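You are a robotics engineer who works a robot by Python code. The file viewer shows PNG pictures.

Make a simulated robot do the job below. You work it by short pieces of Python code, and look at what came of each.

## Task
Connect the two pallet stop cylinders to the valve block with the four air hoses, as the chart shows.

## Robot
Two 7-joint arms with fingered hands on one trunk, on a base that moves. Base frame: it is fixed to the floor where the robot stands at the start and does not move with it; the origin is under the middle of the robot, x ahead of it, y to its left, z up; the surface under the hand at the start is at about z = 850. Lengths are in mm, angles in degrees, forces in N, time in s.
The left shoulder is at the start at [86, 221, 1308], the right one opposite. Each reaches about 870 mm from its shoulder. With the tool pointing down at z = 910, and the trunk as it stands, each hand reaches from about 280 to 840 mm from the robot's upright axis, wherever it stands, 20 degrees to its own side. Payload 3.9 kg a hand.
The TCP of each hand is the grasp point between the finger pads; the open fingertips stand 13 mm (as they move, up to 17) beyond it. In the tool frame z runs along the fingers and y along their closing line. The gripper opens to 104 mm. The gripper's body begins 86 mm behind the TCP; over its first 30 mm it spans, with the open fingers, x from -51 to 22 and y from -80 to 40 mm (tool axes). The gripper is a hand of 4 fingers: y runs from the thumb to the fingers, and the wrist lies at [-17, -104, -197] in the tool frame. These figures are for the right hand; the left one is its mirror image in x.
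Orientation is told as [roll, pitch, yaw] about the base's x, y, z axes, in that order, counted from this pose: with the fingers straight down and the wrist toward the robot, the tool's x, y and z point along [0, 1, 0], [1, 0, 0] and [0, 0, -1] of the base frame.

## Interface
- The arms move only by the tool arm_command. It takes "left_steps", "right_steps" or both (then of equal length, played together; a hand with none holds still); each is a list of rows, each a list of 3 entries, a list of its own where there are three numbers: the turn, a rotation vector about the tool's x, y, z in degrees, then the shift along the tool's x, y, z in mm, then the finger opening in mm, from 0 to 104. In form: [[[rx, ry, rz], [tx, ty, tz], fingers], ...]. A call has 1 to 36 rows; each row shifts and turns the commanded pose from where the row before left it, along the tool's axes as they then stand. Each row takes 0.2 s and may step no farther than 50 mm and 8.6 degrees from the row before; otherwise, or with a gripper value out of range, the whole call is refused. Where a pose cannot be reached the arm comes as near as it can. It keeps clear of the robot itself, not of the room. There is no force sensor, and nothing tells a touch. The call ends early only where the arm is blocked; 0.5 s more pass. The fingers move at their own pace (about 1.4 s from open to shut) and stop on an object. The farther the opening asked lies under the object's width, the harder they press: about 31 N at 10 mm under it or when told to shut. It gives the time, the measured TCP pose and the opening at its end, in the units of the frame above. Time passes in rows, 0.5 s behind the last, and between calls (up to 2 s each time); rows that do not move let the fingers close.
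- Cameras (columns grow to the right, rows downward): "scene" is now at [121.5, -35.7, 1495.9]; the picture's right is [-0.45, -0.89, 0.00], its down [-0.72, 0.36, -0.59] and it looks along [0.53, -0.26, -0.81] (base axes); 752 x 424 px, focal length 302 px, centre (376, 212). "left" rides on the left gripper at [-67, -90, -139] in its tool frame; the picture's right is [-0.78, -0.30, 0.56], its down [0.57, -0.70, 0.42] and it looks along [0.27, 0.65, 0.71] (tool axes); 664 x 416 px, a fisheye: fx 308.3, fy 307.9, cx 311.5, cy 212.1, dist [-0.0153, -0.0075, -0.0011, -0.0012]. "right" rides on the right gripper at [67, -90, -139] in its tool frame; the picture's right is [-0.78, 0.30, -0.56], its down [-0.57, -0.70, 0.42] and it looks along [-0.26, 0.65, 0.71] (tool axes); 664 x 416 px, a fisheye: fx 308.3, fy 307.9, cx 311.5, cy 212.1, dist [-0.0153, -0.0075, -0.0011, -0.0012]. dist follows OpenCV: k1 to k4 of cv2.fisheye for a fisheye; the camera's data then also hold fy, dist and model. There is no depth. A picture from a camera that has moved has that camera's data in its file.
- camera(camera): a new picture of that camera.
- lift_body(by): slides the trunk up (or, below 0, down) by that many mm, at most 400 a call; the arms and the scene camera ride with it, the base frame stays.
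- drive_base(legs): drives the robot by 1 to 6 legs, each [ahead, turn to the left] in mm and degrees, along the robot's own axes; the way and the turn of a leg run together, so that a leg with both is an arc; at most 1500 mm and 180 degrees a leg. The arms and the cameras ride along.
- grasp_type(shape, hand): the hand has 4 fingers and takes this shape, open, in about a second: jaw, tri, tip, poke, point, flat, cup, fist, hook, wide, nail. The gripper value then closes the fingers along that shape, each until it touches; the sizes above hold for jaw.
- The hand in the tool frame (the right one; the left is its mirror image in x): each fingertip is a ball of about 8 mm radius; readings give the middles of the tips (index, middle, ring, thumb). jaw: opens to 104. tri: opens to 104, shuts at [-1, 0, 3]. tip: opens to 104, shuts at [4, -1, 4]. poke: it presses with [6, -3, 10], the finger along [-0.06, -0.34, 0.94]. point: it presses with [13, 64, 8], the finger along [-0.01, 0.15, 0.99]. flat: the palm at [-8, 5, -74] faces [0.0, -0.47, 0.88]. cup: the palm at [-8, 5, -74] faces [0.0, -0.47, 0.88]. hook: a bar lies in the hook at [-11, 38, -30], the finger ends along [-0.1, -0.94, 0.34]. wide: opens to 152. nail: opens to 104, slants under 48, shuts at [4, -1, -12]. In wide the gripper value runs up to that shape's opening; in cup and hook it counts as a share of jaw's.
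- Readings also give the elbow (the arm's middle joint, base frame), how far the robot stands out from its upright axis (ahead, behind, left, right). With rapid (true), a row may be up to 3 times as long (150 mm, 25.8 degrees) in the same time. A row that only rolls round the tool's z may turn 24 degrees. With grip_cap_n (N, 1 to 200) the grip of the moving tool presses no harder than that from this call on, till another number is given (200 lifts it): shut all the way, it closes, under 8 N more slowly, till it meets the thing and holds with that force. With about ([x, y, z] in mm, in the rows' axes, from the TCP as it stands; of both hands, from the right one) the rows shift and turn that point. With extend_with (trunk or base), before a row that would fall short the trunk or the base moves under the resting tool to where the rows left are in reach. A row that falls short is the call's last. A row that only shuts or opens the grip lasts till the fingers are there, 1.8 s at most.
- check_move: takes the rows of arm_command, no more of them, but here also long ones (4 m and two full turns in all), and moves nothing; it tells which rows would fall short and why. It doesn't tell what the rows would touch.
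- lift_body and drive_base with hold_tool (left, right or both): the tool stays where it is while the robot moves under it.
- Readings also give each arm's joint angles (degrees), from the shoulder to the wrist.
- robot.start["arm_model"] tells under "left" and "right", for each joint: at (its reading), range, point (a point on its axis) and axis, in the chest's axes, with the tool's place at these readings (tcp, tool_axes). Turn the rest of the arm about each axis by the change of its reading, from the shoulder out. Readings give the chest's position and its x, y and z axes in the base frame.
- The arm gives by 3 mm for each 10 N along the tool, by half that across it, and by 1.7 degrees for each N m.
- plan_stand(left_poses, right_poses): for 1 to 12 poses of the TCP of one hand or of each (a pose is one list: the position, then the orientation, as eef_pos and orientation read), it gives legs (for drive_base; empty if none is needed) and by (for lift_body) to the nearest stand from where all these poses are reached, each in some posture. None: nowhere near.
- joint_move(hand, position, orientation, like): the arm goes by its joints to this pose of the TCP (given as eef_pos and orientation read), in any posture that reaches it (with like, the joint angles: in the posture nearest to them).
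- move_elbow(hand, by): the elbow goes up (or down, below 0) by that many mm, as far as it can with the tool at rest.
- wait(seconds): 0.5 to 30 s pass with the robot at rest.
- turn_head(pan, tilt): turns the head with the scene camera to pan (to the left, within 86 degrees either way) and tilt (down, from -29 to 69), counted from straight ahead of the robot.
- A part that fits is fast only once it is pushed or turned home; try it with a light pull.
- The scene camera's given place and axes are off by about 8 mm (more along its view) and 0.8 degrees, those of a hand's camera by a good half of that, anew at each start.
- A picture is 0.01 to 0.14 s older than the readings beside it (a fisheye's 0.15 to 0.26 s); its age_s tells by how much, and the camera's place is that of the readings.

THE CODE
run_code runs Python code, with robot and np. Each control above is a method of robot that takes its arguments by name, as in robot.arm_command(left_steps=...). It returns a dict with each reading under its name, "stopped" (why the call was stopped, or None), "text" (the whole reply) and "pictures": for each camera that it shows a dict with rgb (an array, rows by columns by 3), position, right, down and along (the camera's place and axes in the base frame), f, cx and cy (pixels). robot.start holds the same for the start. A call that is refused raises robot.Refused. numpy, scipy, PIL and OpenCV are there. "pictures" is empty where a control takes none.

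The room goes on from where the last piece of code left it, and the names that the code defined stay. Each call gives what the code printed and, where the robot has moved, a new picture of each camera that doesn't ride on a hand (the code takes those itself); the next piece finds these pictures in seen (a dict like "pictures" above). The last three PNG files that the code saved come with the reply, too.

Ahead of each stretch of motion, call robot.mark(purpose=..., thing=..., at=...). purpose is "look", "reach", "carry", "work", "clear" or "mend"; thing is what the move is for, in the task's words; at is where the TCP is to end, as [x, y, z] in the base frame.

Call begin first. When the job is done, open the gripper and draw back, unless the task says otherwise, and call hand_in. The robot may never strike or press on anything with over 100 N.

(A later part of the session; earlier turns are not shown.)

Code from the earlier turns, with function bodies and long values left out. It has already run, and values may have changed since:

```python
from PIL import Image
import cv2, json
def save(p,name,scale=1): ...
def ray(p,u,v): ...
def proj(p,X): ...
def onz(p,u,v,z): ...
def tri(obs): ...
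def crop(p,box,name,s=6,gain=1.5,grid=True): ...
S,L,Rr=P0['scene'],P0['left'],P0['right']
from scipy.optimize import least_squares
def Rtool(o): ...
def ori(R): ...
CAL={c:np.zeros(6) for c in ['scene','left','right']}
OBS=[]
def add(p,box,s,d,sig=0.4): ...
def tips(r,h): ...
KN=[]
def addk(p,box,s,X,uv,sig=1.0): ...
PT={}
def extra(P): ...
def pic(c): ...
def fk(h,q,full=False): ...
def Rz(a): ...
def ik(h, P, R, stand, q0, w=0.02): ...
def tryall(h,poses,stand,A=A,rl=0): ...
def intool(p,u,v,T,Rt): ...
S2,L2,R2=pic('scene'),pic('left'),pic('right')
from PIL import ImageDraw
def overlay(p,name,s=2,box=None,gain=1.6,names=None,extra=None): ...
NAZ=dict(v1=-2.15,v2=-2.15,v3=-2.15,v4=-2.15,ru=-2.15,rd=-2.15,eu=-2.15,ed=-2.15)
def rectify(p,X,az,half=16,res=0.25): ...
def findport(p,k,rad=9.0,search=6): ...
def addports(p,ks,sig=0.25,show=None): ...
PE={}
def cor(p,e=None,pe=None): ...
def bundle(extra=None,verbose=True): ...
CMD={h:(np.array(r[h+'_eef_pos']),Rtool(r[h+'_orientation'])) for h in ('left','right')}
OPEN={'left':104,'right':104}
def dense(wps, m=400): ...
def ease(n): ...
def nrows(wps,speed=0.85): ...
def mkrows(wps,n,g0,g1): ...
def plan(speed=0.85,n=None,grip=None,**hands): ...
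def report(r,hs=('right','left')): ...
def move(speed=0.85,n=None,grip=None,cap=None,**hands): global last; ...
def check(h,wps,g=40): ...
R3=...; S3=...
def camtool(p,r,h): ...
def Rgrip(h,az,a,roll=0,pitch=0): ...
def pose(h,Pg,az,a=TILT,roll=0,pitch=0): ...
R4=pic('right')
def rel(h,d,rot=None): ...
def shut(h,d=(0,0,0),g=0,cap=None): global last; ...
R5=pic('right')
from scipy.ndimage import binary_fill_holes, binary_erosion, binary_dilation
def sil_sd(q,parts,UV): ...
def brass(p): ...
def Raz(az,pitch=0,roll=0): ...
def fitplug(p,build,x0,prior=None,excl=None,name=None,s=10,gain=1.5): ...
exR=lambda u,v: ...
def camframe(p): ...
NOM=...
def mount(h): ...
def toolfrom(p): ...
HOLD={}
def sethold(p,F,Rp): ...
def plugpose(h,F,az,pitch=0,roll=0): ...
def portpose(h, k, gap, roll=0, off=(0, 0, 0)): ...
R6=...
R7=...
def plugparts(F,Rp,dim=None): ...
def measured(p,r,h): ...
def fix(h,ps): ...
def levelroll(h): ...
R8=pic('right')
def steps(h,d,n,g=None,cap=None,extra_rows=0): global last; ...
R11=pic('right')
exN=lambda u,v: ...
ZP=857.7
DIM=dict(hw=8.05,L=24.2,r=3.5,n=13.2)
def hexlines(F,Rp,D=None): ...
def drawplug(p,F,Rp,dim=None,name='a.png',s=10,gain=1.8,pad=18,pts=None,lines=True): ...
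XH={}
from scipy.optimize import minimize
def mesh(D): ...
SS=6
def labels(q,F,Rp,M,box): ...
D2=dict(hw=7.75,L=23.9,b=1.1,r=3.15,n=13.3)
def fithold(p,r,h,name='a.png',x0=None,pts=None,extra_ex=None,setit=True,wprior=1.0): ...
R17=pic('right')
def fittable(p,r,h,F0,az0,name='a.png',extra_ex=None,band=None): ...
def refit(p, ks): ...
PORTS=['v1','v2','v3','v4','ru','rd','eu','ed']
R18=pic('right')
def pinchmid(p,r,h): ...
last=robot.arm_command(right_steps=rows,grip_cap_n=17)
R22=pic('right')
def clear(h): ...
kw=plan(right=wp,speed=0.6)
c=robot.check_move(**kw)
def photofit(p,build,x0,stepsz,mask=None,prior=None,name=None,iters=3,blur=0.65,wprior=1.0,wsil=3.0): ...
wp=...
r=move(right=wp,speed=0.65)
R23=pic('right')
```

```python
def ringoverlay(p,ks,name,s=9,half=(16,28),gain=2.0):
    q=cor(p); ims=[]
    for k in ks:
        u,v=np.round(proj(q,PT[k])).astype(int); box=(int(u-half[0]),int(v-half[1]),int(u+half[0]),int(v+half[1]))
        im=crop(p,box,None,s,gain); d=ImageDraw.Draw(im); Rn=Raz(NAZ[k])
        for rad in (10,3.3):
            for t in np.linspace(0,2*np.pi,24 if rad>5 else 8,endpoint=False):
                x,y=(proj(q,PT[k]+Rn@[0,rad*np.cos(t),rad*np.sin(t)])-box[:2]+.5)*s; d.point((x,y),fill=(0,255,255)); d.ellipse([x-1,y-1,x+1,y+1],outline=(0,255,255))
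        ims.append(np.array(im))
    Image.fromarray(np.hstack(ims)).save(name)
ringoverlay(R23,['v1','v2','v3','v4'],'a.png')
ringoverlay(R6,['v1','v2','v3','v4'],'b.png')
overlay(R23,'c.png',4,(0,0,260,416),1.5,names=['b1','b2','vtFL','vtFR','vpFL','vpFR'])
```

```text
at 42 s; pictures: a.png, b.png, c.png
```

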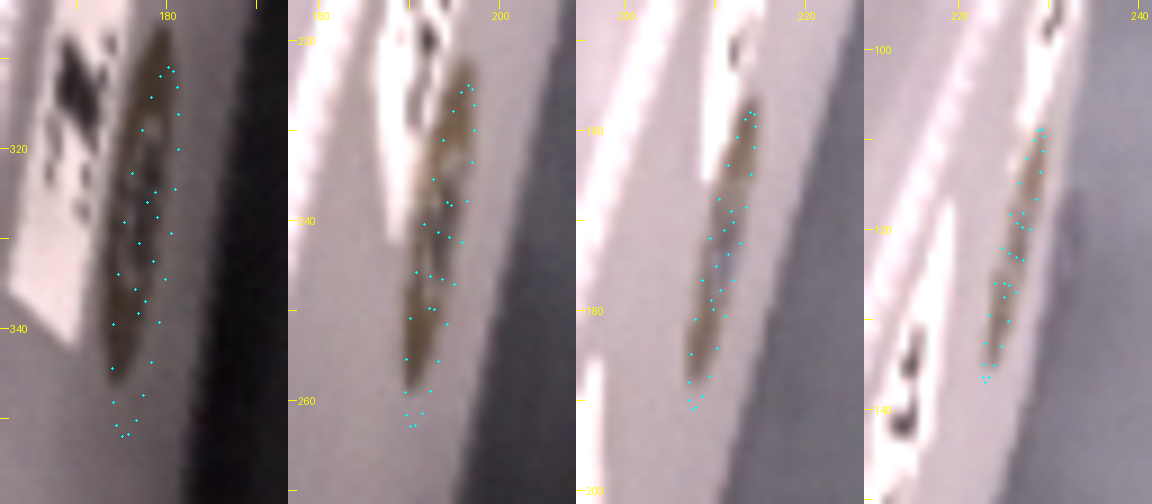

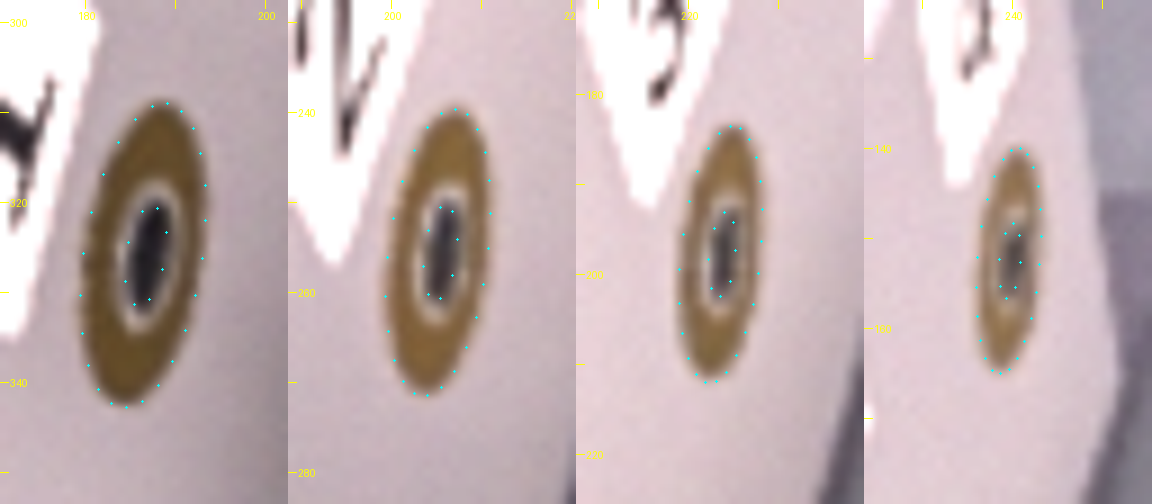

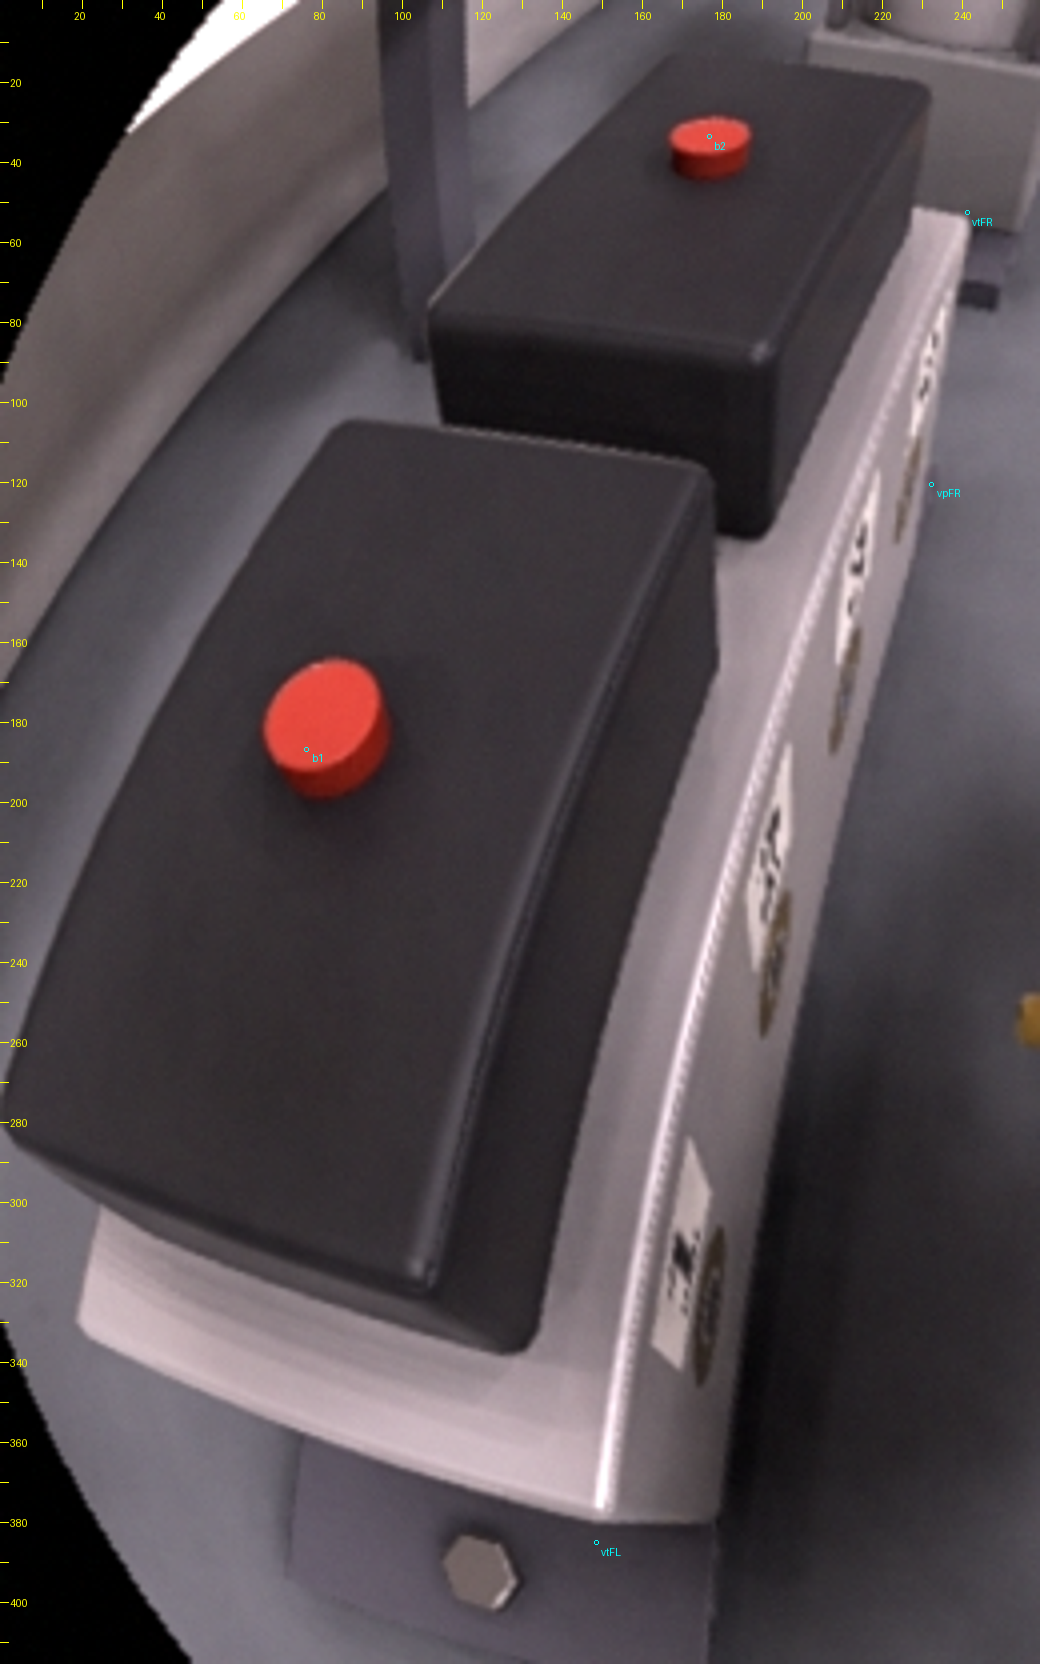

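```python
def ringfit(p,k,search=7,mask=None):
    q=cor(p); Rn=Raz(NAZ[k]); th=np.linspace(0,2*np.pi,48,endpoint=False)
    c=proj(q,PT[k]); poly=lambda rad:proj(q,PT[k]+np.stack([0*th,rad*np.cos(th),rad*np.sin(th)],1)@Rn.T)
    po,pm,pi_=poly(10),poly(4.8),poly(3.5); lo=np.floor(po.min(0)-search-4).astype(int); hi=np.ceil(po.max(0)+search+4).astype(int)
    lo=np.maximum(lo,0); hi=np.minimum(hi,[p['rgb'].shape[1],p['rgb'].shape[0]]); W,H=hi-lo
    if W<6 or H<6: return None
    raw=p['rgb'][lo[1]:hi[1],lo[0]:hi[0]].astype(float); lum=raw.mean(-1)
    f=((raw[...,0]+raw[...,1])/2-raw[...,2])/(lum+10)
    U,V=np.meshgrid(np.arange(lo[0],hi[0]),np.arange(lo[1],hi[1])); ok=np.ones((H,W),bool) if mask is None else ~mask(U,V)
    def cover(P,d):
        im=np.zeros((H*8,W*8),np.uint8); cv2.fillPoly(im,[np.round(((P+d-lo+.5)*8-.5)*16).astype(np.int32)],255,shift=4)
        return cv2.GaussianBlur(cv2.resize(im,(W,H),interpolation=cv2.INTER_AREA).astype(np.float32)/255,(0,0),.7)
    def score(d):
        o=cover(po,d); m=cover(pm,d); t=(o-m*0.9); w=(cv2.dilate(o,np.ones((7,7),np.uint8))>.3)&ok
        a=t[w]-t[w].mean(); b=f[w]-f[w].mean(); return -(a@b)/np.sqrt((a@a)*(b@b)+1e-12)
    g=[(score(np.array([a,b])),a,b) for a in np.arange(-search,search+.1,1.) for b in np.arange(-search,search+.1,1.)]
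    s,a,b=min(g); sol=minimize(score,[a,b],method='Nelder-Mead',options=dict(xatol=.03,fatol=1e-5,initial_simplex=[[a,b],[a+.5,b],[a,b+.5]]))
    return c+sol.x,sol.x,-sol.fun
def addrings(p,ks,sig=0.25,mask=None,search=7):
    for k in ks:
        o=ringfit(p,k,search,mask)
        if o is None: continue
        uv,d,s=o; ok=s>0.7 and np.abs(d).max()<search
        print(k,np.round(d,2).tolist(),round(s,2),ok,end='; ')
        OBS[:]=[x for x in OBS if not(x[0] is p and x[1]==k)]
        if ok: OBS.append((p,k,uv[0],uv[1],sig))
    print()
addrings(R23,['v1','v2','v3','v4']); addrings(R6,['v1','v2','v3','v4'])
crop(R6,(60,70,200,400),'a.png',4,1.3)
import inspect
```

```text
v1 [-0.95, -5.42] 0.9 True; v2 [-0.32, -3.67] 0.93 True; v3 [-0.07, -1.98] 0.84 True; v4 [0.16, -1.0] 0.87 True; 
v1 [-0.01, -0.1] 0.95 True; v2 [0.08, -0.24] 0.96 True; v3 [-0.04, -0.14] 0.96 True; v4 [0.03, -0.07] 0.95 True;
at 42 s; pictures: a.png
```

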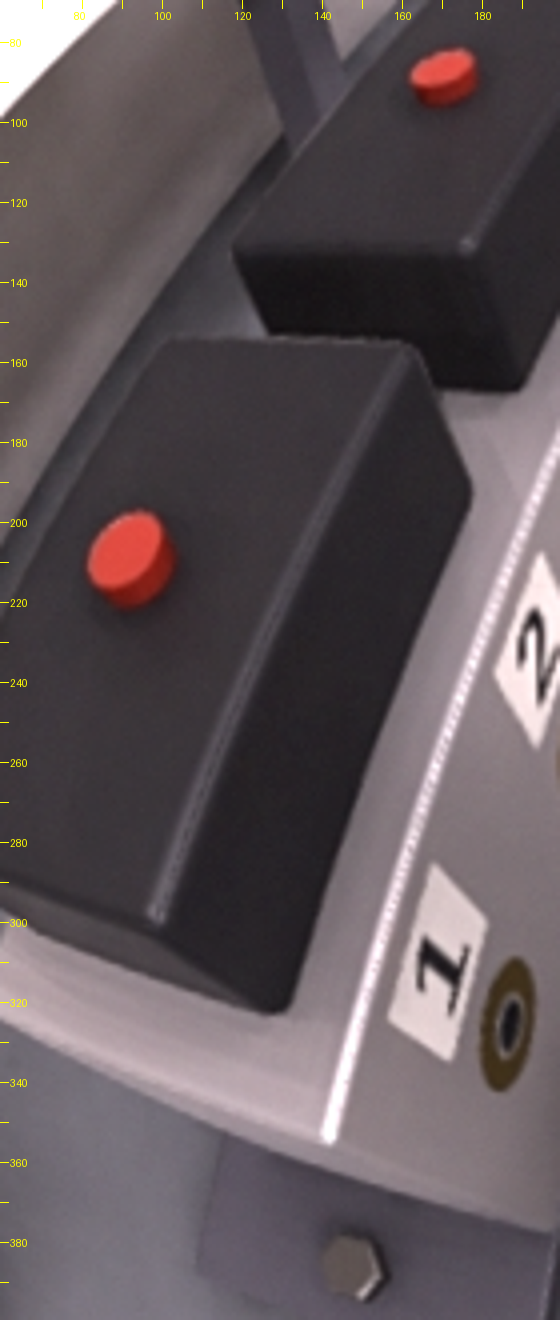

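```python
from scipy.ndimage import label as cclabel
def addbuttons(p,ks=('b1','b2'),sig=0.3):
    raw=p['rgb'].astype(float); f=np.clip((raw[...,0]-raw[...,1]-12)/(0.35*raw[...,0]+5),0,1); q=cor(p)
    for k in ks:
        u,v=proj(q,PT[k]); rad=8*q['f']/np.linalg.norm(PT[k]-q['position'])*1.3+8
        U,V=np.meshgrid(np.arange(f.shape[1]),np.arange(f.shape[0])); m=np.hypot(U-u,V-v)<rad
        if not(rad<u<f.shape[1]-rad and 10<v<f.shape[0]-10) or (f*m).sum()<3: continue
        w=f*m*binary_dilation((f>0.5)&m,iterations=2); uv=np.array([(U*w).sum(),(V*w).sum()])/w.sum()
        print(k,np.round(uv-[u,v],2).tolist(),end='; ')
        OBS[:]=[x for x in OBS if not(x[0] is p and x[1]==k)]; OBS.append((p,k,uv[0],uv[1],sig))
    print()
for p in (S,L,Rr,S2,L2,R2,S3,R6,R23): addbuttons(p)
add(R6,(60,70),4,dict(boltL=(354,1268)),0.6); add(R23,(0,0),4,dict(boltL=(480,1572)),0.6); add(L,(230,60),5,dict(boltL=(893,478)),0.6)
PESIG=np.array([1.4,1.4,1.4,.2,.2,.2])
def bundle(extra=None,verbose=True):
    from scipy.sparse import lil_matrix
    names=sorted({o[1] for o in OBS}); pics={id(o[0]):o[0] for o in OBS+KN}; ids=list(pics)
    for n in names:
        if n not in PT:
            ob=[(cor(p),u,v) for p,k,u,v,s in OBS if k==n]
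            PT[n]=tri(ob)[0] if len(ob)>1 else onz(*ob[0],860)
    cams=['scene','left','right']; ni={n:i for i,n in enumerate(names)}; o1=18+3*len(names)
    x0=np.concatenate([CAL[c] for c in cams]+[PT[n] for n in names]+[PE.get(i,np.zeros(6)) for i in ids])
    Gs=[]
    for i in ids:
        ob=[o for o in OBS if id(o[0])==i]
        if ob: Gs.append((pics[i],[ni[o[1]] for o in ob],np.array([o[2:4] for o in ob]),np.array([o[4] for o in ob])[:,None],[o[1] for o in ob],ids.index(i)))
    sg=np.array([PESIG*(0.5 if pics[i]['cam']=='scene' else 1) for i in ids])
    cache={}
    def f(x):
        E={c:x[6*i:6*i+6] for i,c in enumerate(cams)}; Pa=x[18:o1].reshape(-1,3); r=[]
        for (p,ix,uv,s,_,j) in Gs:
            pe=x[o1+6*j:o1+6*j+6]; X=Pa[ix]; key=(j,E[p['cam']].tobytes(),pe.tobytes(),X.tobytes())
            if key not in cache: cache[key]=((proj(cor(p,E[p['cam']],pe),X)-uv)/s).ravel()
            r.append(cache[key])
        key=x[:18].tobytes()
        if key not in cache:
            kk=[]
            for p,X,u,v,s in KN:
                if p['cam']=='scene': kk.append((proj(cor(p,E['scene'],np.zeros(6)),X)-[u,v])/s)
            for h,Xt,u,v,s in KT:
                q=dict(TEMPL[h]); q['position']=NOM[h][0]; q['right'],q['down'],q['along']=NOM[h][1].T
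                kk.append((proj(cor(q,E[h],np.zeros(6)),Xt)-[u,v])/s)
            cache[key]=np.concatenate(kk)
        r.append(cache[key])
        r+=[E['scene']/[5,5,8,.5,.5,.5],E['left']/[3,3,4,.35,.35,.35],E['right']/[3,3,4,.35,.35,.35]]
        r.append((x[o1:].reshape(-1,6)/sg).ravel())
        if extra: r.append(np.array(extra({n:Pa[i] for n,i in ni.items()})))
        return np.concatenate(r)
    sol=least_squares(f,x0,loss='soft_l1',f_scale=2,x_scale='jac',max_nfev=15)
    x=sol.x
    for i,c in enumerate(cams): CAL[c]=x[6*i:6*i+6]
    for n,i in ni.items(): PT[n]=x[18+3*i:21+3*i]
    for j,i in enumerate(ids): PE[i]=x[o1+6*j:o1+6*j+6]
    if verbose:
        print('cost %.1f'%sol.cost,len(sol.fun))
        for c in cams: print(c,np.round(CAL[c],2).tolist())
        n=0
        for (p,ix,uv,s,nm,j) in Gs:
            e=sol.fun[n:n+2*len(nm)].reshape(-1,2); n+=2*len(nm)
            for a,k,ss in zip(e,nm,s):
                if np.abs(a).max()>2.5: print('res',j,p['cam'],k,a*ss)
        print('tips',np.round(cache[x[:18].tobytes()],1).tolist() if x[:18].tobytes() in cache else '')
    return sol
TEMPL={'right':{k:v for k,v in Rr.items() if k!='rgb'},'left':{k:v for k,v in L.items() if k!='rgb'}}
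KT=[('right',np.array([11.6,58.8,3.9]),318.7,192,2),('right',np.array([-11.4,60.4,3.4]),344.2,211.2,2),('right',np.array([9.3,25,3.7]),306.7,231.5,1.2),('right',np.array([9.3,21.7,4.1]),306.5,234,1.2),
('right',np.array([5.8,-14.1,-3.6]),298,280.5,1.2),('right',np.array([8.7,20.2,-11.7]),319.5,226.7,1.0),('right',np.array([0,-22.2,-13.5]),310.8,294,1.5),('right',np.array([7.5,4.2,-10.9]),313.3,246.5,1.2),('right',np.array([0.9,-9.9,-13]),316,278,1.5),
('left',np.array([-11.9,58.3,3.2]),299.5,203.5,2),('left',np.array([11.1,60.3,4.7]),273.5,223.1,2)]
_extra=extra
def extra(P):
    pl=['cYL','tYL','cBL_','tBL','cRL','tRL','cGL','tGL','cYR','tYR','cBR_','cRR','cGR','tGR','tRR']
    r=_extra(P); zm=np.mean([P[k][2] for k in pl]); r.append((zm-857.8)/0.7)
    r+=list((P['v1']-2*P['v2']+P['v3'])/.1)+list((P['v2']-2*P['v3']+P['v4'])/.1)
    return r
sol=bundle(extra)
for k in PORTS+['b1','b2','cGL','tGL']: print(k,PT[k])
print(np.linalg.norm(PT['v1']-PT['v4'])/3,np.degrees(np.arctan2(PT['v4'][0]-PT['v1'][0],PT['v1'][1]-PT['v4'][1])))
for p in (R2,R3,R4,R5,R6,R7,R8,R11,R17,R23): print(np.round(PE[id(p)],2).tolist())
print(toolfrom(R23)[0],CMD['right'][0],last['right_eef_pos'])
```

```text
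b1 [0.06, 0.12]; b2 [0.23, 0.09]; 
b1 [0.2, 0.05]; b2 [0.29, 0.22]; 
b1 [-0.33, 0.01]; b2 [0.04, 0.31]; 
b1 [-0.03, -0.15]; b2 [-0.08, -0.07]; 
b1 [0.13, 0.29]; b2 [-0.29, 0.28]; 
b1 [-0.55, -0.2]; b2 [-0.33, -0.22]; 
b1 [0.02, -0.14]; b2 [-0.05, -0.05]; 
b1 [1.67, 0.2]; b2 [0.25, 1.7]; 
b1 [5.32, -5.27]; b2 [0.44, 2.56]; 
cost 47.6 553
scene [-0.85, 4.63, 12.39, -0.55, 0.19, 0.6]
left [-0.03, -6.12, 4.84, -0.1, 0.24, 0.24]
right [2.39, 1.78, -0.71, -0.18, -0.16, -0.33]
tips [-0.3, 0.6, -0.3, -0.7, 0.0, 0.2, 0.4, -0.0, 0.4, -1.0, 0.5, -1.6, -1.0, -0.3, -0.6, 0.6, 0.5, -0.5, 0.4, 0.7, -0.6, 2.1, 0.3, -2.1, -0.1, -0.1, 0.7, -0.9]
v1 [ 770.6 -124.4  899.6]
v2 [ 768.9 -170.5  899.6]
v3 [ 767.2 -216.5  899.6]
v4 [ 765.5 -262.6  899.7]
ru [778.4  71.9 881.1]
rd [778.4  71.8 995.2]
eu [ 758.8 -459.3  881.2]
ed [ 758.8 -459.3  995.2]
b1 [ 799.4 -148.5  974.5]
b2 [ 795.9 -240.5  974.3]
cGL [428.1 108.2 857.9]
tGL [429.4 149.8 858. ]
46.09916509433244 -2.1253528661326815
[-1.51, -2.69, 0.44, 0.07, -0.02, -0.07]
[0.7, 1.34, -0.46, -0.02, 0.06, 0.01]
[0.33, 0.04, 0.19, -0.01, -0.03, 0.05]
[0.52, -0.07, -1.01, -0.06, 0.14, 0.1]
[1.11, -0.28, 0.23, 0.12, 0.06, -0.02]
[0.24, -0.32, -0.45, 0.02, 0.05, -0.03]
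[0.07, -0.2, 0.17, -0.02, -0.03, -0.02]
[-0.19, 0.1, 0.08, 0.03, -0.01, -0.03]
[0.48, 0.11, 0.05, 0.03, -0.03, 0.08]
[-0.93, 2.41, 1.4, -0.01, 0.05, 0.2]
[ 701.8 -167.9  889.8] [ 704.  -169.9  890.4] [702.8, -170.5, 888.0]
at 42 s; pictures: none, as the robot has not moved
```

```python
x,F,Rp=fithold(R23,last,'right',name=None,x0=XH['right'])
def plugnow(p):
    h=p['cam']; T,Rt=toolfrom(p); return T+Rt@HOLD[h][0],Rt@HOLD[h][1]
def porterr(p,k):
    F,Rp=plugnow(p); Rn=Raz(NAZ[k]); tip=F+Rp[:,0]*13.3; a=Rn.T@Rp[:,0]
    print('front',Rn.T@(F-PT[k]),'tip',np.round(Rn.T@(tip-PT[k]),2).tolist(),'yaw %.1f pitch %.1f'%(np.degrees(np.arctan2(a[1],a[0])),np.degrees(np.arcsin(a[2]))))
def goal(p,target):
    # command that brings the true tool, as picture p shows it, to target
    h=p['cam']; T,Rt=toolfrom(p); P,R=CMD[h]
    return (P+target[0]-T,target[1]@Rt.T@R)
porterr(R23,'v2')
tg=goal(R23,portpose('right','v2',17.3))
robot.mark(purpose='carry',thing='green hose to valve port 2',at=tg[0].tolist())
r=move(right=[tg],n=4)
R24=pic('right'); addbuttons(R24); overlay(R24,'a.png',4,(60,0,380,416),1.6,names=['b1','b2','v1','v2','v3','boltL'])
```

```text
hold [19.72, 0.32, 0.19, 1.87, 3.4, 36.21] 0.197 prior [0.05, -0.79] sd [0.05, 0.13, 0.28, 0.3, 0.52, 1.01]
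front [-46.5   2.    1.4] tip [-33.2, 1.78, 1.22] yaw -0.9 pitch -1.0
right [ 731.6 -173.3  887.9] dP [-1.7 -0.  -0.7] dR [-0.29, 0.21, 0.1] w 7.7 q [17.8, 5.1, -6.6, 79.9, -27.5, -108.1, 134.2] elb [364.7, -162.7, 1033.5]
   tips [7.9, 8.7, -11.5] [-0.9, -16.1, -12.2]
t 43.3 stopped None chest [118.5, 15.5, 1301.4]
b1 [-0.77, 4.45]; b2 [-1.26, 2.21];
at 43 s; pictures: scene, a.png
```

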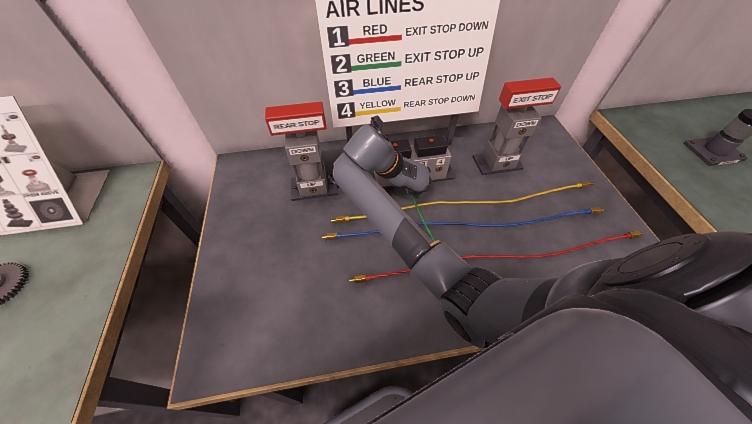

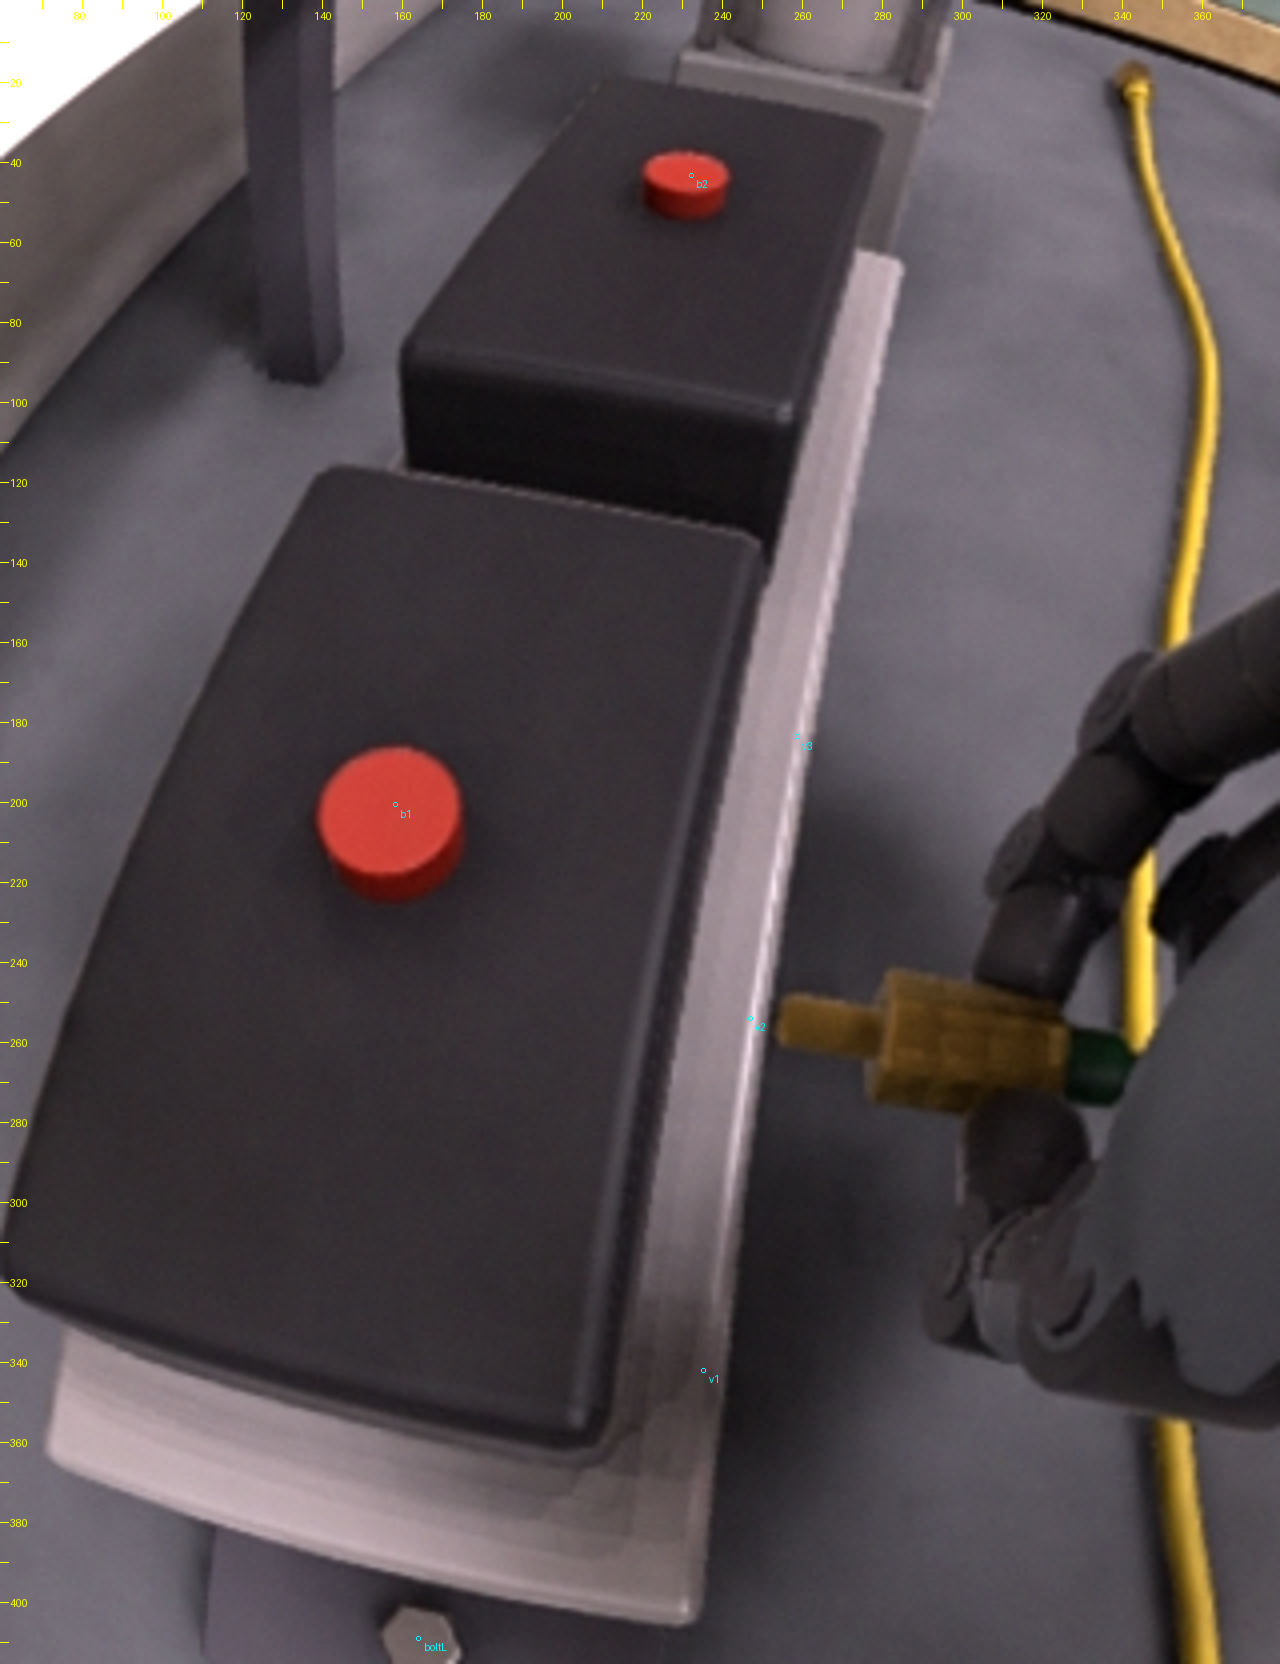

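```python
add(R24,(60,0),4,dict(boltL=(421,1646)),1.0)
LM=PORTS+['b1','b2','boltL']
def refit(p,ks=None):
    ks=ks or LM
    ob=[o for o in OBS if o[0] is p and o[1] in ks]
    if not ob: return
    X=np.array([PT[o[1]] for o in ob]); uv=np.array([o[2:4] for o in ob]); s=np.array([o[4] for o in ob])[:,None]
    f=lambda pe:np.r_[((proj(cor(p,None,pe),X)-uv)/s).ravel(),pe/PESIG]
    sol=least_squares(f,np.zeros(6),loss='soft_l1',f_scale=2); PE[id(p)]=sol.x
    print('pe',np.round(sol.x,2).tolist(),'res',np.round(sol.fun[:-6],1).tolist(),'true-cmd',toolfrom(p)[0]-CMD[p['cam']][0] if p['cam']!='scene' else '')
refit(R24); porterr(R24,'v2')
x,F,Rp=fithold(R24,last,'right',name='a.png',x0=XH['right'],pts={'v2':PT['v2']}); porterr(R24,'v2')
```

```text
pe [-0.01, -0.87, 0.66, -0.06, -0.04, -0.13] res [-0.1, -0.0, 0.2, 0.0, -0.2, -0.2] true-cmd [-2.1 -0.6 -1.3]
front [-17.1  -2.5  -0.8] tip [-3.79, -2.56, -0.78] yaw -0.2 pitch -0.0
hold [19.78, 0.47, 0.41, 1.78, 3.89, 46.58] 0.206 prior [-0.3, -0.77] sd [0.06, 0.13, 0.28, 0.32, 0.6, 0.72]
front [-17.   -2.4  -0.6] tip [-3.71, -2.43, -0.45] yaw -0.2 pitch 0.4
at 43 s; pictures: a.png
```

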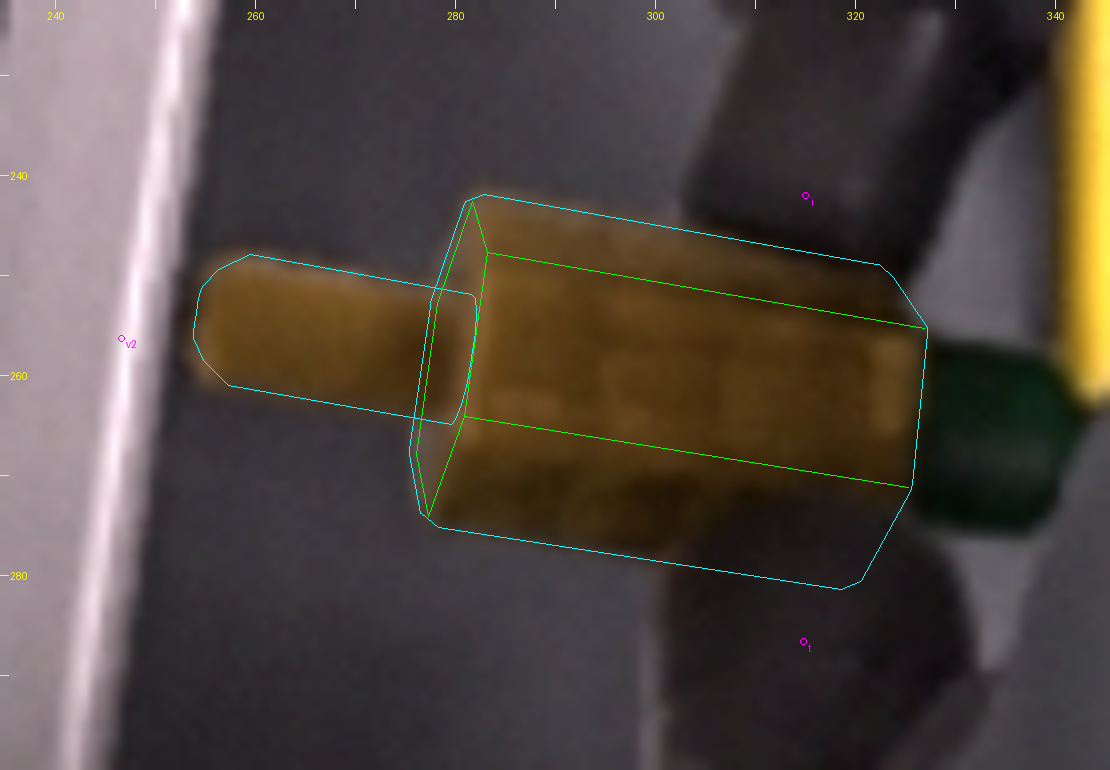

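```python
Rn=Raz(NAZ['v2'])
robot.mark(purpose='work',thing='green hose plug into valve port 2',at=(CMD['right'][0]+Rn@[19,2,.4]).tolist())
P,R=CMD['right']; ds=[Rn@[1,2.1,.5],Rn@[2.5,0,0],Rn@[2.5,0,0],Rn@[3,0,0]]
last=robot.arm_command(right_steps=[[[0,0,0],(R.T@d).tolist(),0] for d in ds]); CMD['right']=(P+sum(ds),R); report(last,['right'])
R25=pic('right'); addbuttons(R25); refit(R25); porterr(R25,'v2')
F,Rp=plugnow(R25); drawplug(R25,F,Rp,name='a.png',pts={'v2':PT['v2']},pad=25,s=9)
```

```text
right [ 738.3 -173.   887.9] dP [-4.1 -1.5 -1.2] dR [-0.29, 0.21, 0.1] w 7.3 q [19.4, 5.2, -6.2, 77.9, -27.1, -107.7, 134.3] elb [373.5, -160.0, 1039.5]
   tips [7.9, 8.7, -11.5] [-1.5, -15.4, -12.6]
t 44.6 stopped None chest [117.4, 14.5, 1299.6]
b1 [1.49, -0.89]; b2 [0.77, -0.03]; 
pe [0.31, 0.43, 0.12, -0.0, -0.01, 0.0] res [-0.0, 0.0, 0.0, -0.0] true-cmd [-3.5 -1.1 -1. ]
front [-9.4 -0.9  0.3] tip [3.9, -0.92, 0.37] yaw -0.2 pitch 0.4
at 45 s; pictures: scene, a.png
```

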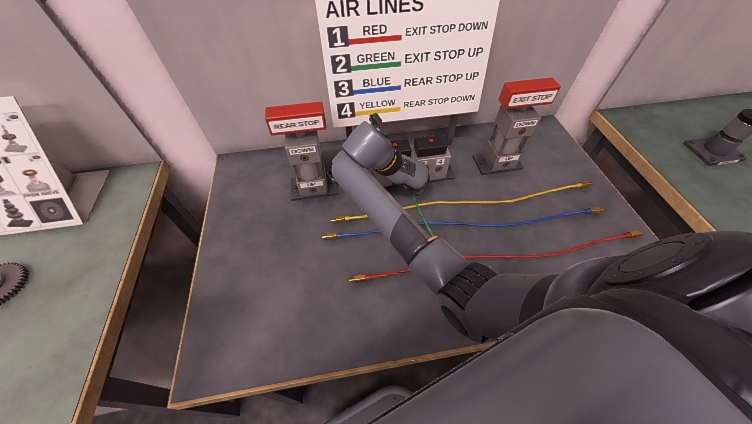

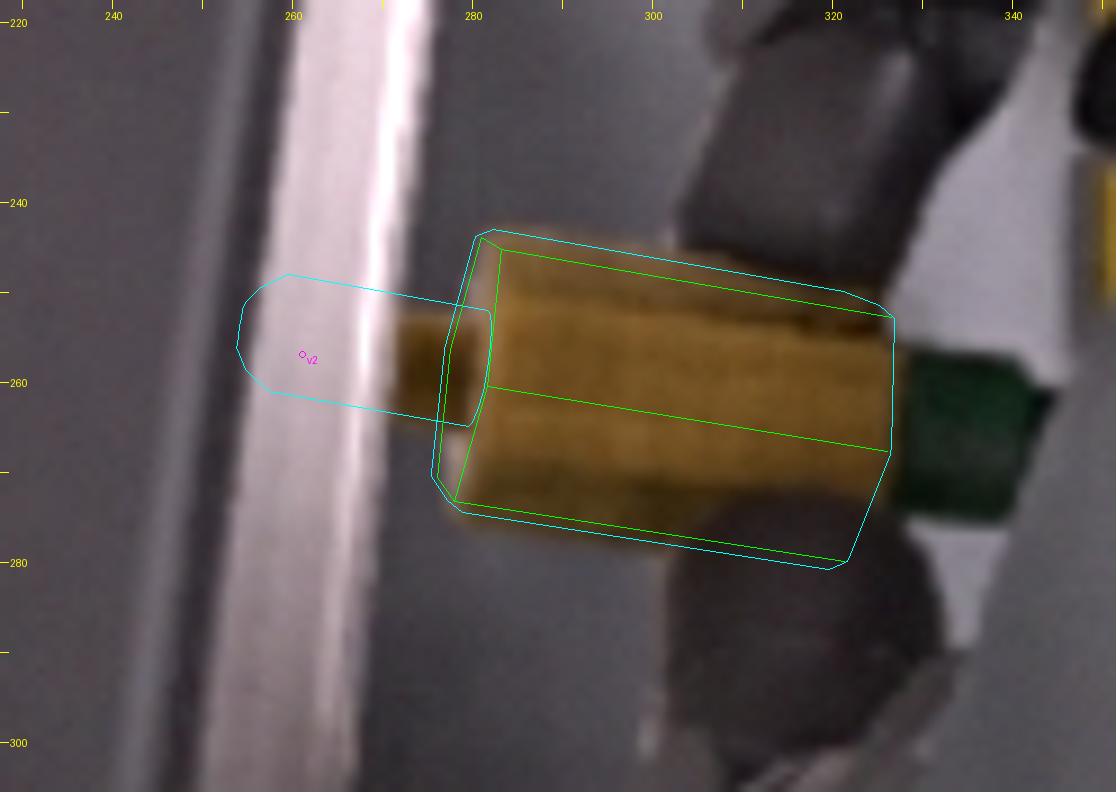

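```python
P,R=CMD['right']; ds=[Rn@[2,0.9,0],Rn@[3,0,0],Rn@[3,0,0],Rn@[2.5,0,0],Rn@[1.5,0,0]]
last=robot.arm_command(right_steps=[[[0,0,0],(R.T@d).tolist(),0] for d in ds]); CMD['right']=(P+sum(ds),R); report(last,['right'])
R26=pic('right'); addbuttons(R26); refit(R26); porterr(R26,'v2')
F,Rp=plugnow(R26); drawplug(R26,F,Rp,name='a.png',pts={'v2':PT['v2']},pad=25,s=9,lines=False)
```

```text
right [ 749.4 -172.2  888.1] dP [-5.  -1.1 -1. ] dR [-0.22, 0.39, -0.09] w 7.1 q [21.4, 5.5, -5.7, 75.1, -26.6, -107.0, 134.7] elb [379.5, -159.9, 1043.7]
   tips [8.1, 8.7, -11.4] [-2.3, -12.7, -14.8]
t 45.9 stopped None chest [118.0, 15.8, 1301.6]
b1 [-1.34, -0.22]; b2 [-0.58, -0.37]; 
pe [-0.36, -0.12, -0.18, 0.01, 0.01, 0.02] res [0.1, -0.0, -0.1, 0.0] true-cmd [-6.8 -1.5 -1.3]
front [-0.6 -0.5 -0.1] tip [12.7, -0.61, -0.05] yaw -0.4 pitch 0.3
at 46 s; pictures: scene, a.png
```

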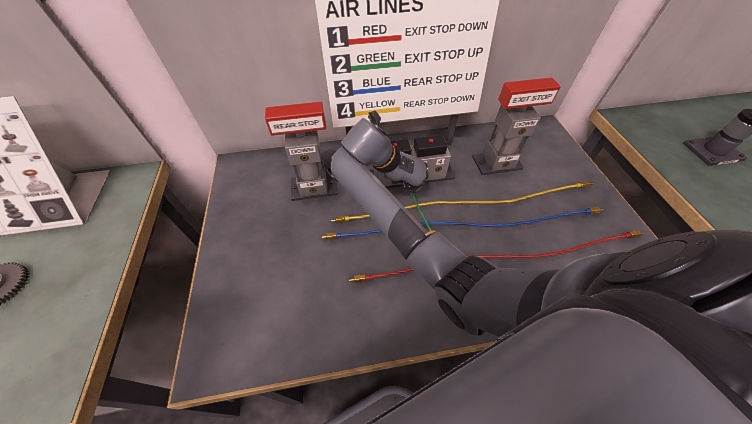

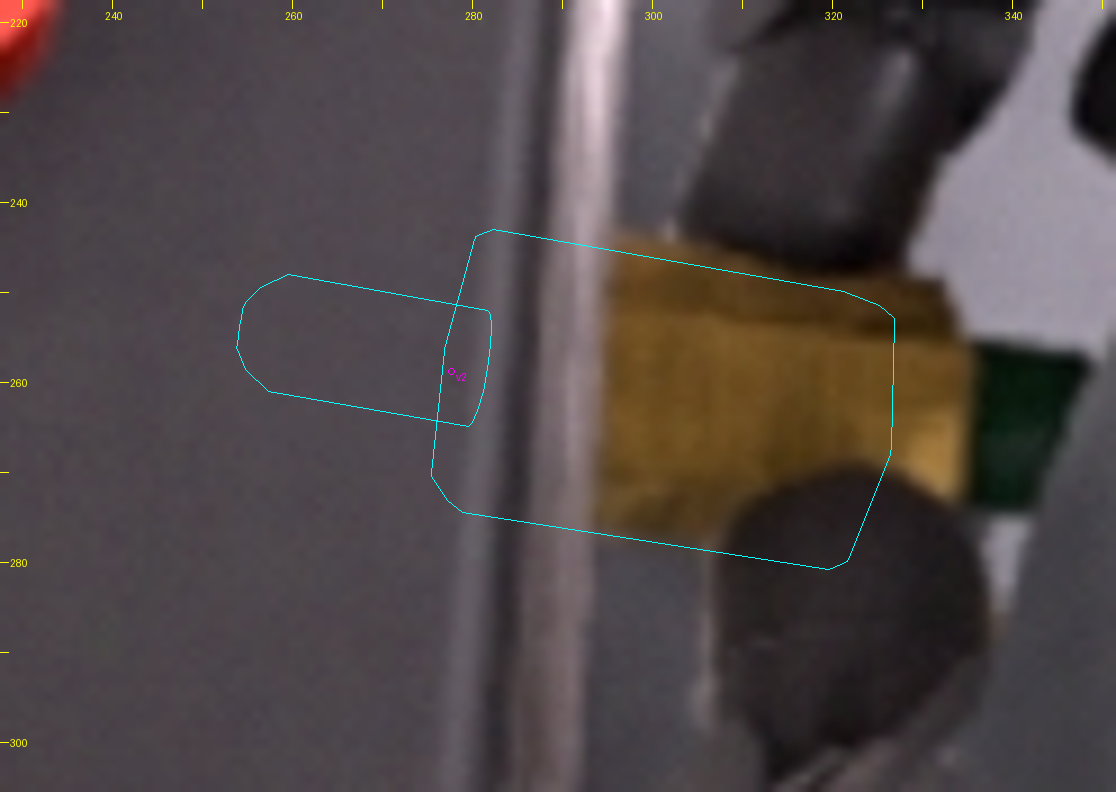

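```python
R27=pic('right'); addbuttons(R27); refit(R27)
H0=HOLD['right']; X0=XH['right'].copy()
x,F,Rp=fithold(R27,last,'right',name='a.png',x0=X0+[-4,0,0,4,0,-10],pts={'v2':PT['v2']},extra_ex=lambda u,v:u<299-(v-240)*.08,setit=False)
Rn=Raz(NAZ['v2']); a=Rn.T@Rp[:,0]; print(Rn.T@(F-PT['v2']),np.degrees(np.arctan2(a[1],a[0])),np.degrees(np.arcsin(a[2])))
crop(R27,(230,170,420,360),'b.png',6,2.6)
crop(pic('scene'),(350,130,470,240),'c.png',8,1.8)
```

```text
b1 [-1.31, -0.26]; b2 [-0.54, -0.39]; 
pe [-0.36, -0.11, -0.19, 0.01, 0.01, 0.03] res [0.1, -0.0, -0.1, 0.0] true-cmd [-6.8 -1.5 -1.3]
hold [15.85, 1.67, -0.01, 6.18, 9.76, 42.76] 0.227 prior [-0.04, -1.47] sd [0.15, 0.34, 0.72, 1.21, 2.06, 0.98]
[-5.9 -0.6  0.6] 3.9655671229989697 6.160331294988183
at 46 s; pictures: a.png, b.png, c.png
```

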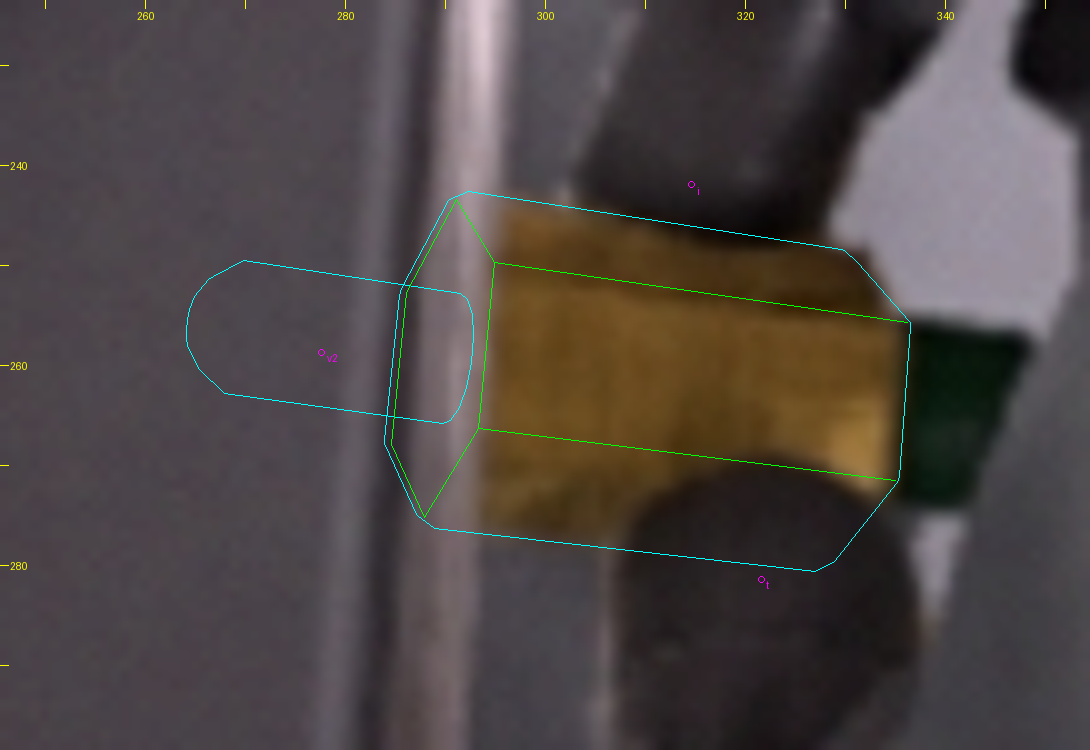

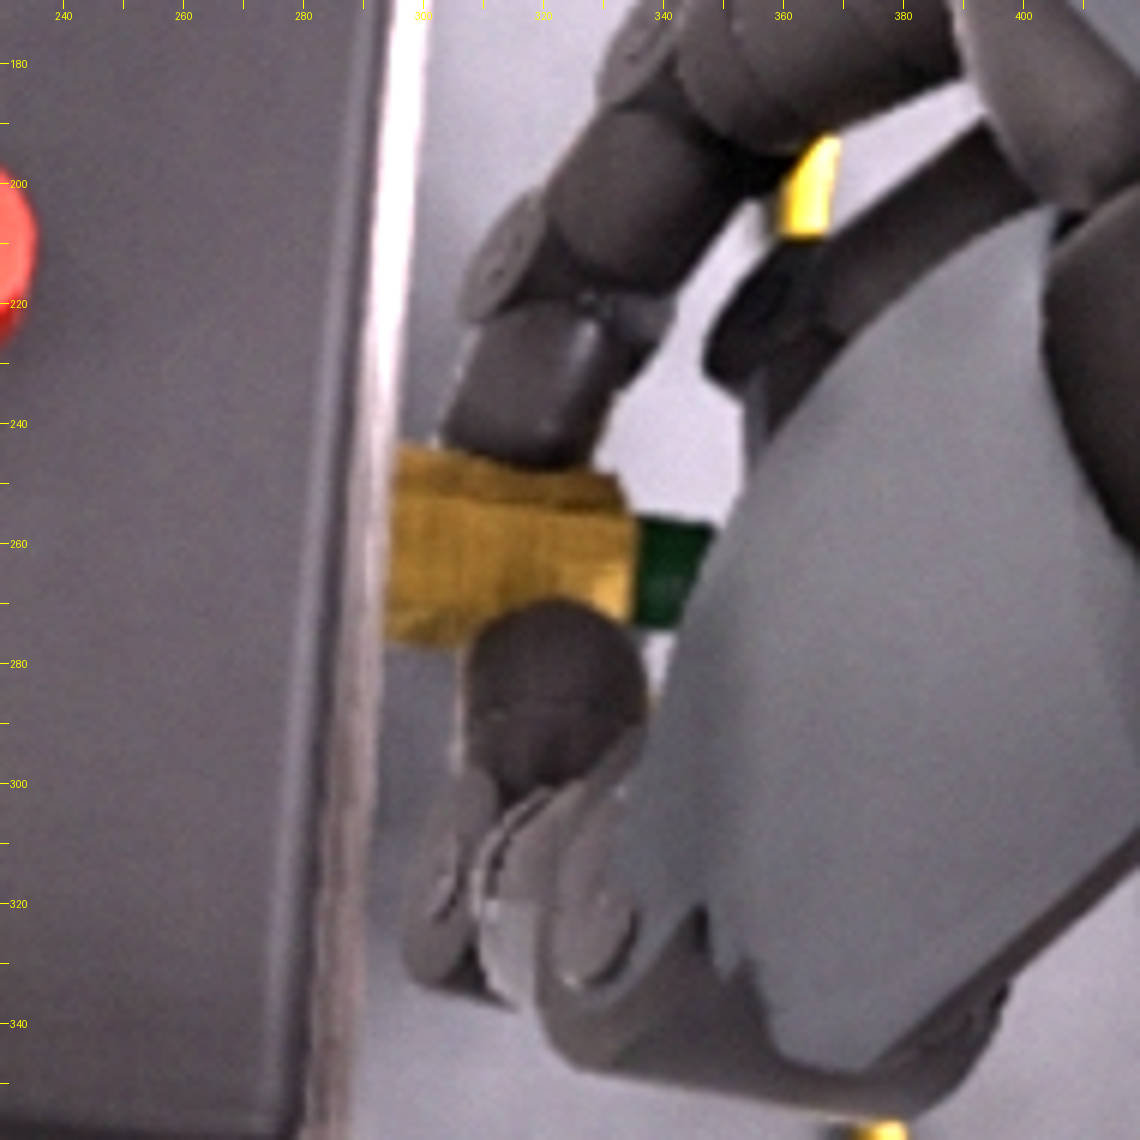

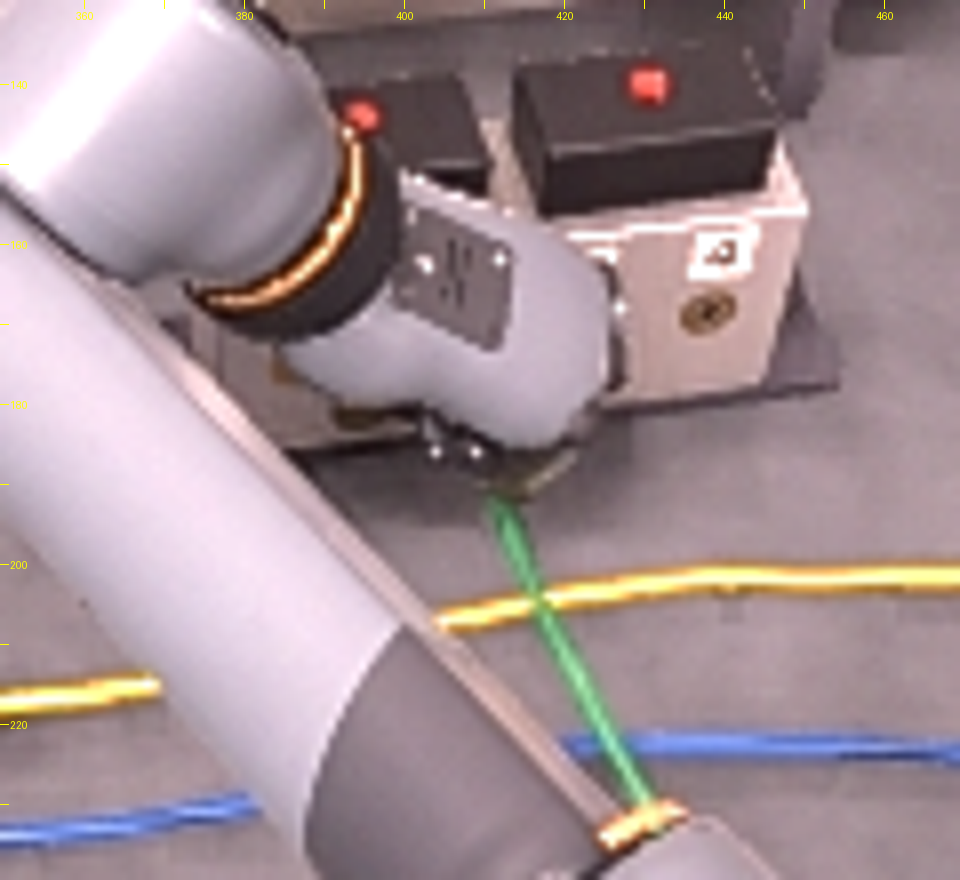

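```python
def nudge(h,k,ds,cap=None,g=None):
    global last
    P,R=CMD[h]; Rn=Raz(NAZ[k]); ds=[Rn@np.array(d,float) for d in ds]; g=OPEN[h] if g is None else g
    kw={h+'_steps':[[[0,0,0],(R.T@d).tolist(),g] for d in ds]}
    if cap: kw['grip_cap_n']=cap
    last=robot.arm_command(**kw); CMD[h]=(P+sum(ds),R); OPEN[h]=g; report(last,[h])
nudge('right','v2',[[0,1.5,-.4],[1,0,0],[1,0,0]],cap=23)
R28=pic('right'); addbuttons(R28); refit(R28); porterr(R28,'v2')
F,Rp=PT['v2'],Raz(NAZ['v2'],0,33); drawplug(R28,F,Rp,name='a.png',pts={'v2':PT['v2']},pad=25,s=9,gain=2.4)
```

```text
right [ 749.4 -172.2  888.4] dP [-7.1 -2.5 -0.3] dR [-0.22, 0.39, -0.29] w 6.2 q [21.7, 5.4, -5.7, 74.7, -26.5, -106.9, 134.9] elb [383.1, -159.5, 1043.5]
   tips [8.0, 9.9, -11.6] [-2.6, -11.9, -14.8]
t 46.6 stopped None chest [116.6, 15.3, 1301.3]
b1 [-1.07, 3.26]; b2 [-0.96, 1.32]; 
pe [-0.1, -0.81, 0.37, -0.02, 0.0, -0.07] res [-0.1, -0.1, 0.1, 0.1] true-cmd [-7.4 -2.9 -1.3]
front [ 0.8 -0.6 -0.5] tip [14.08, -0.72, -0.37] yaw -0.6 pitch 0.4
at 47 s; pictures: scene, a.png
```

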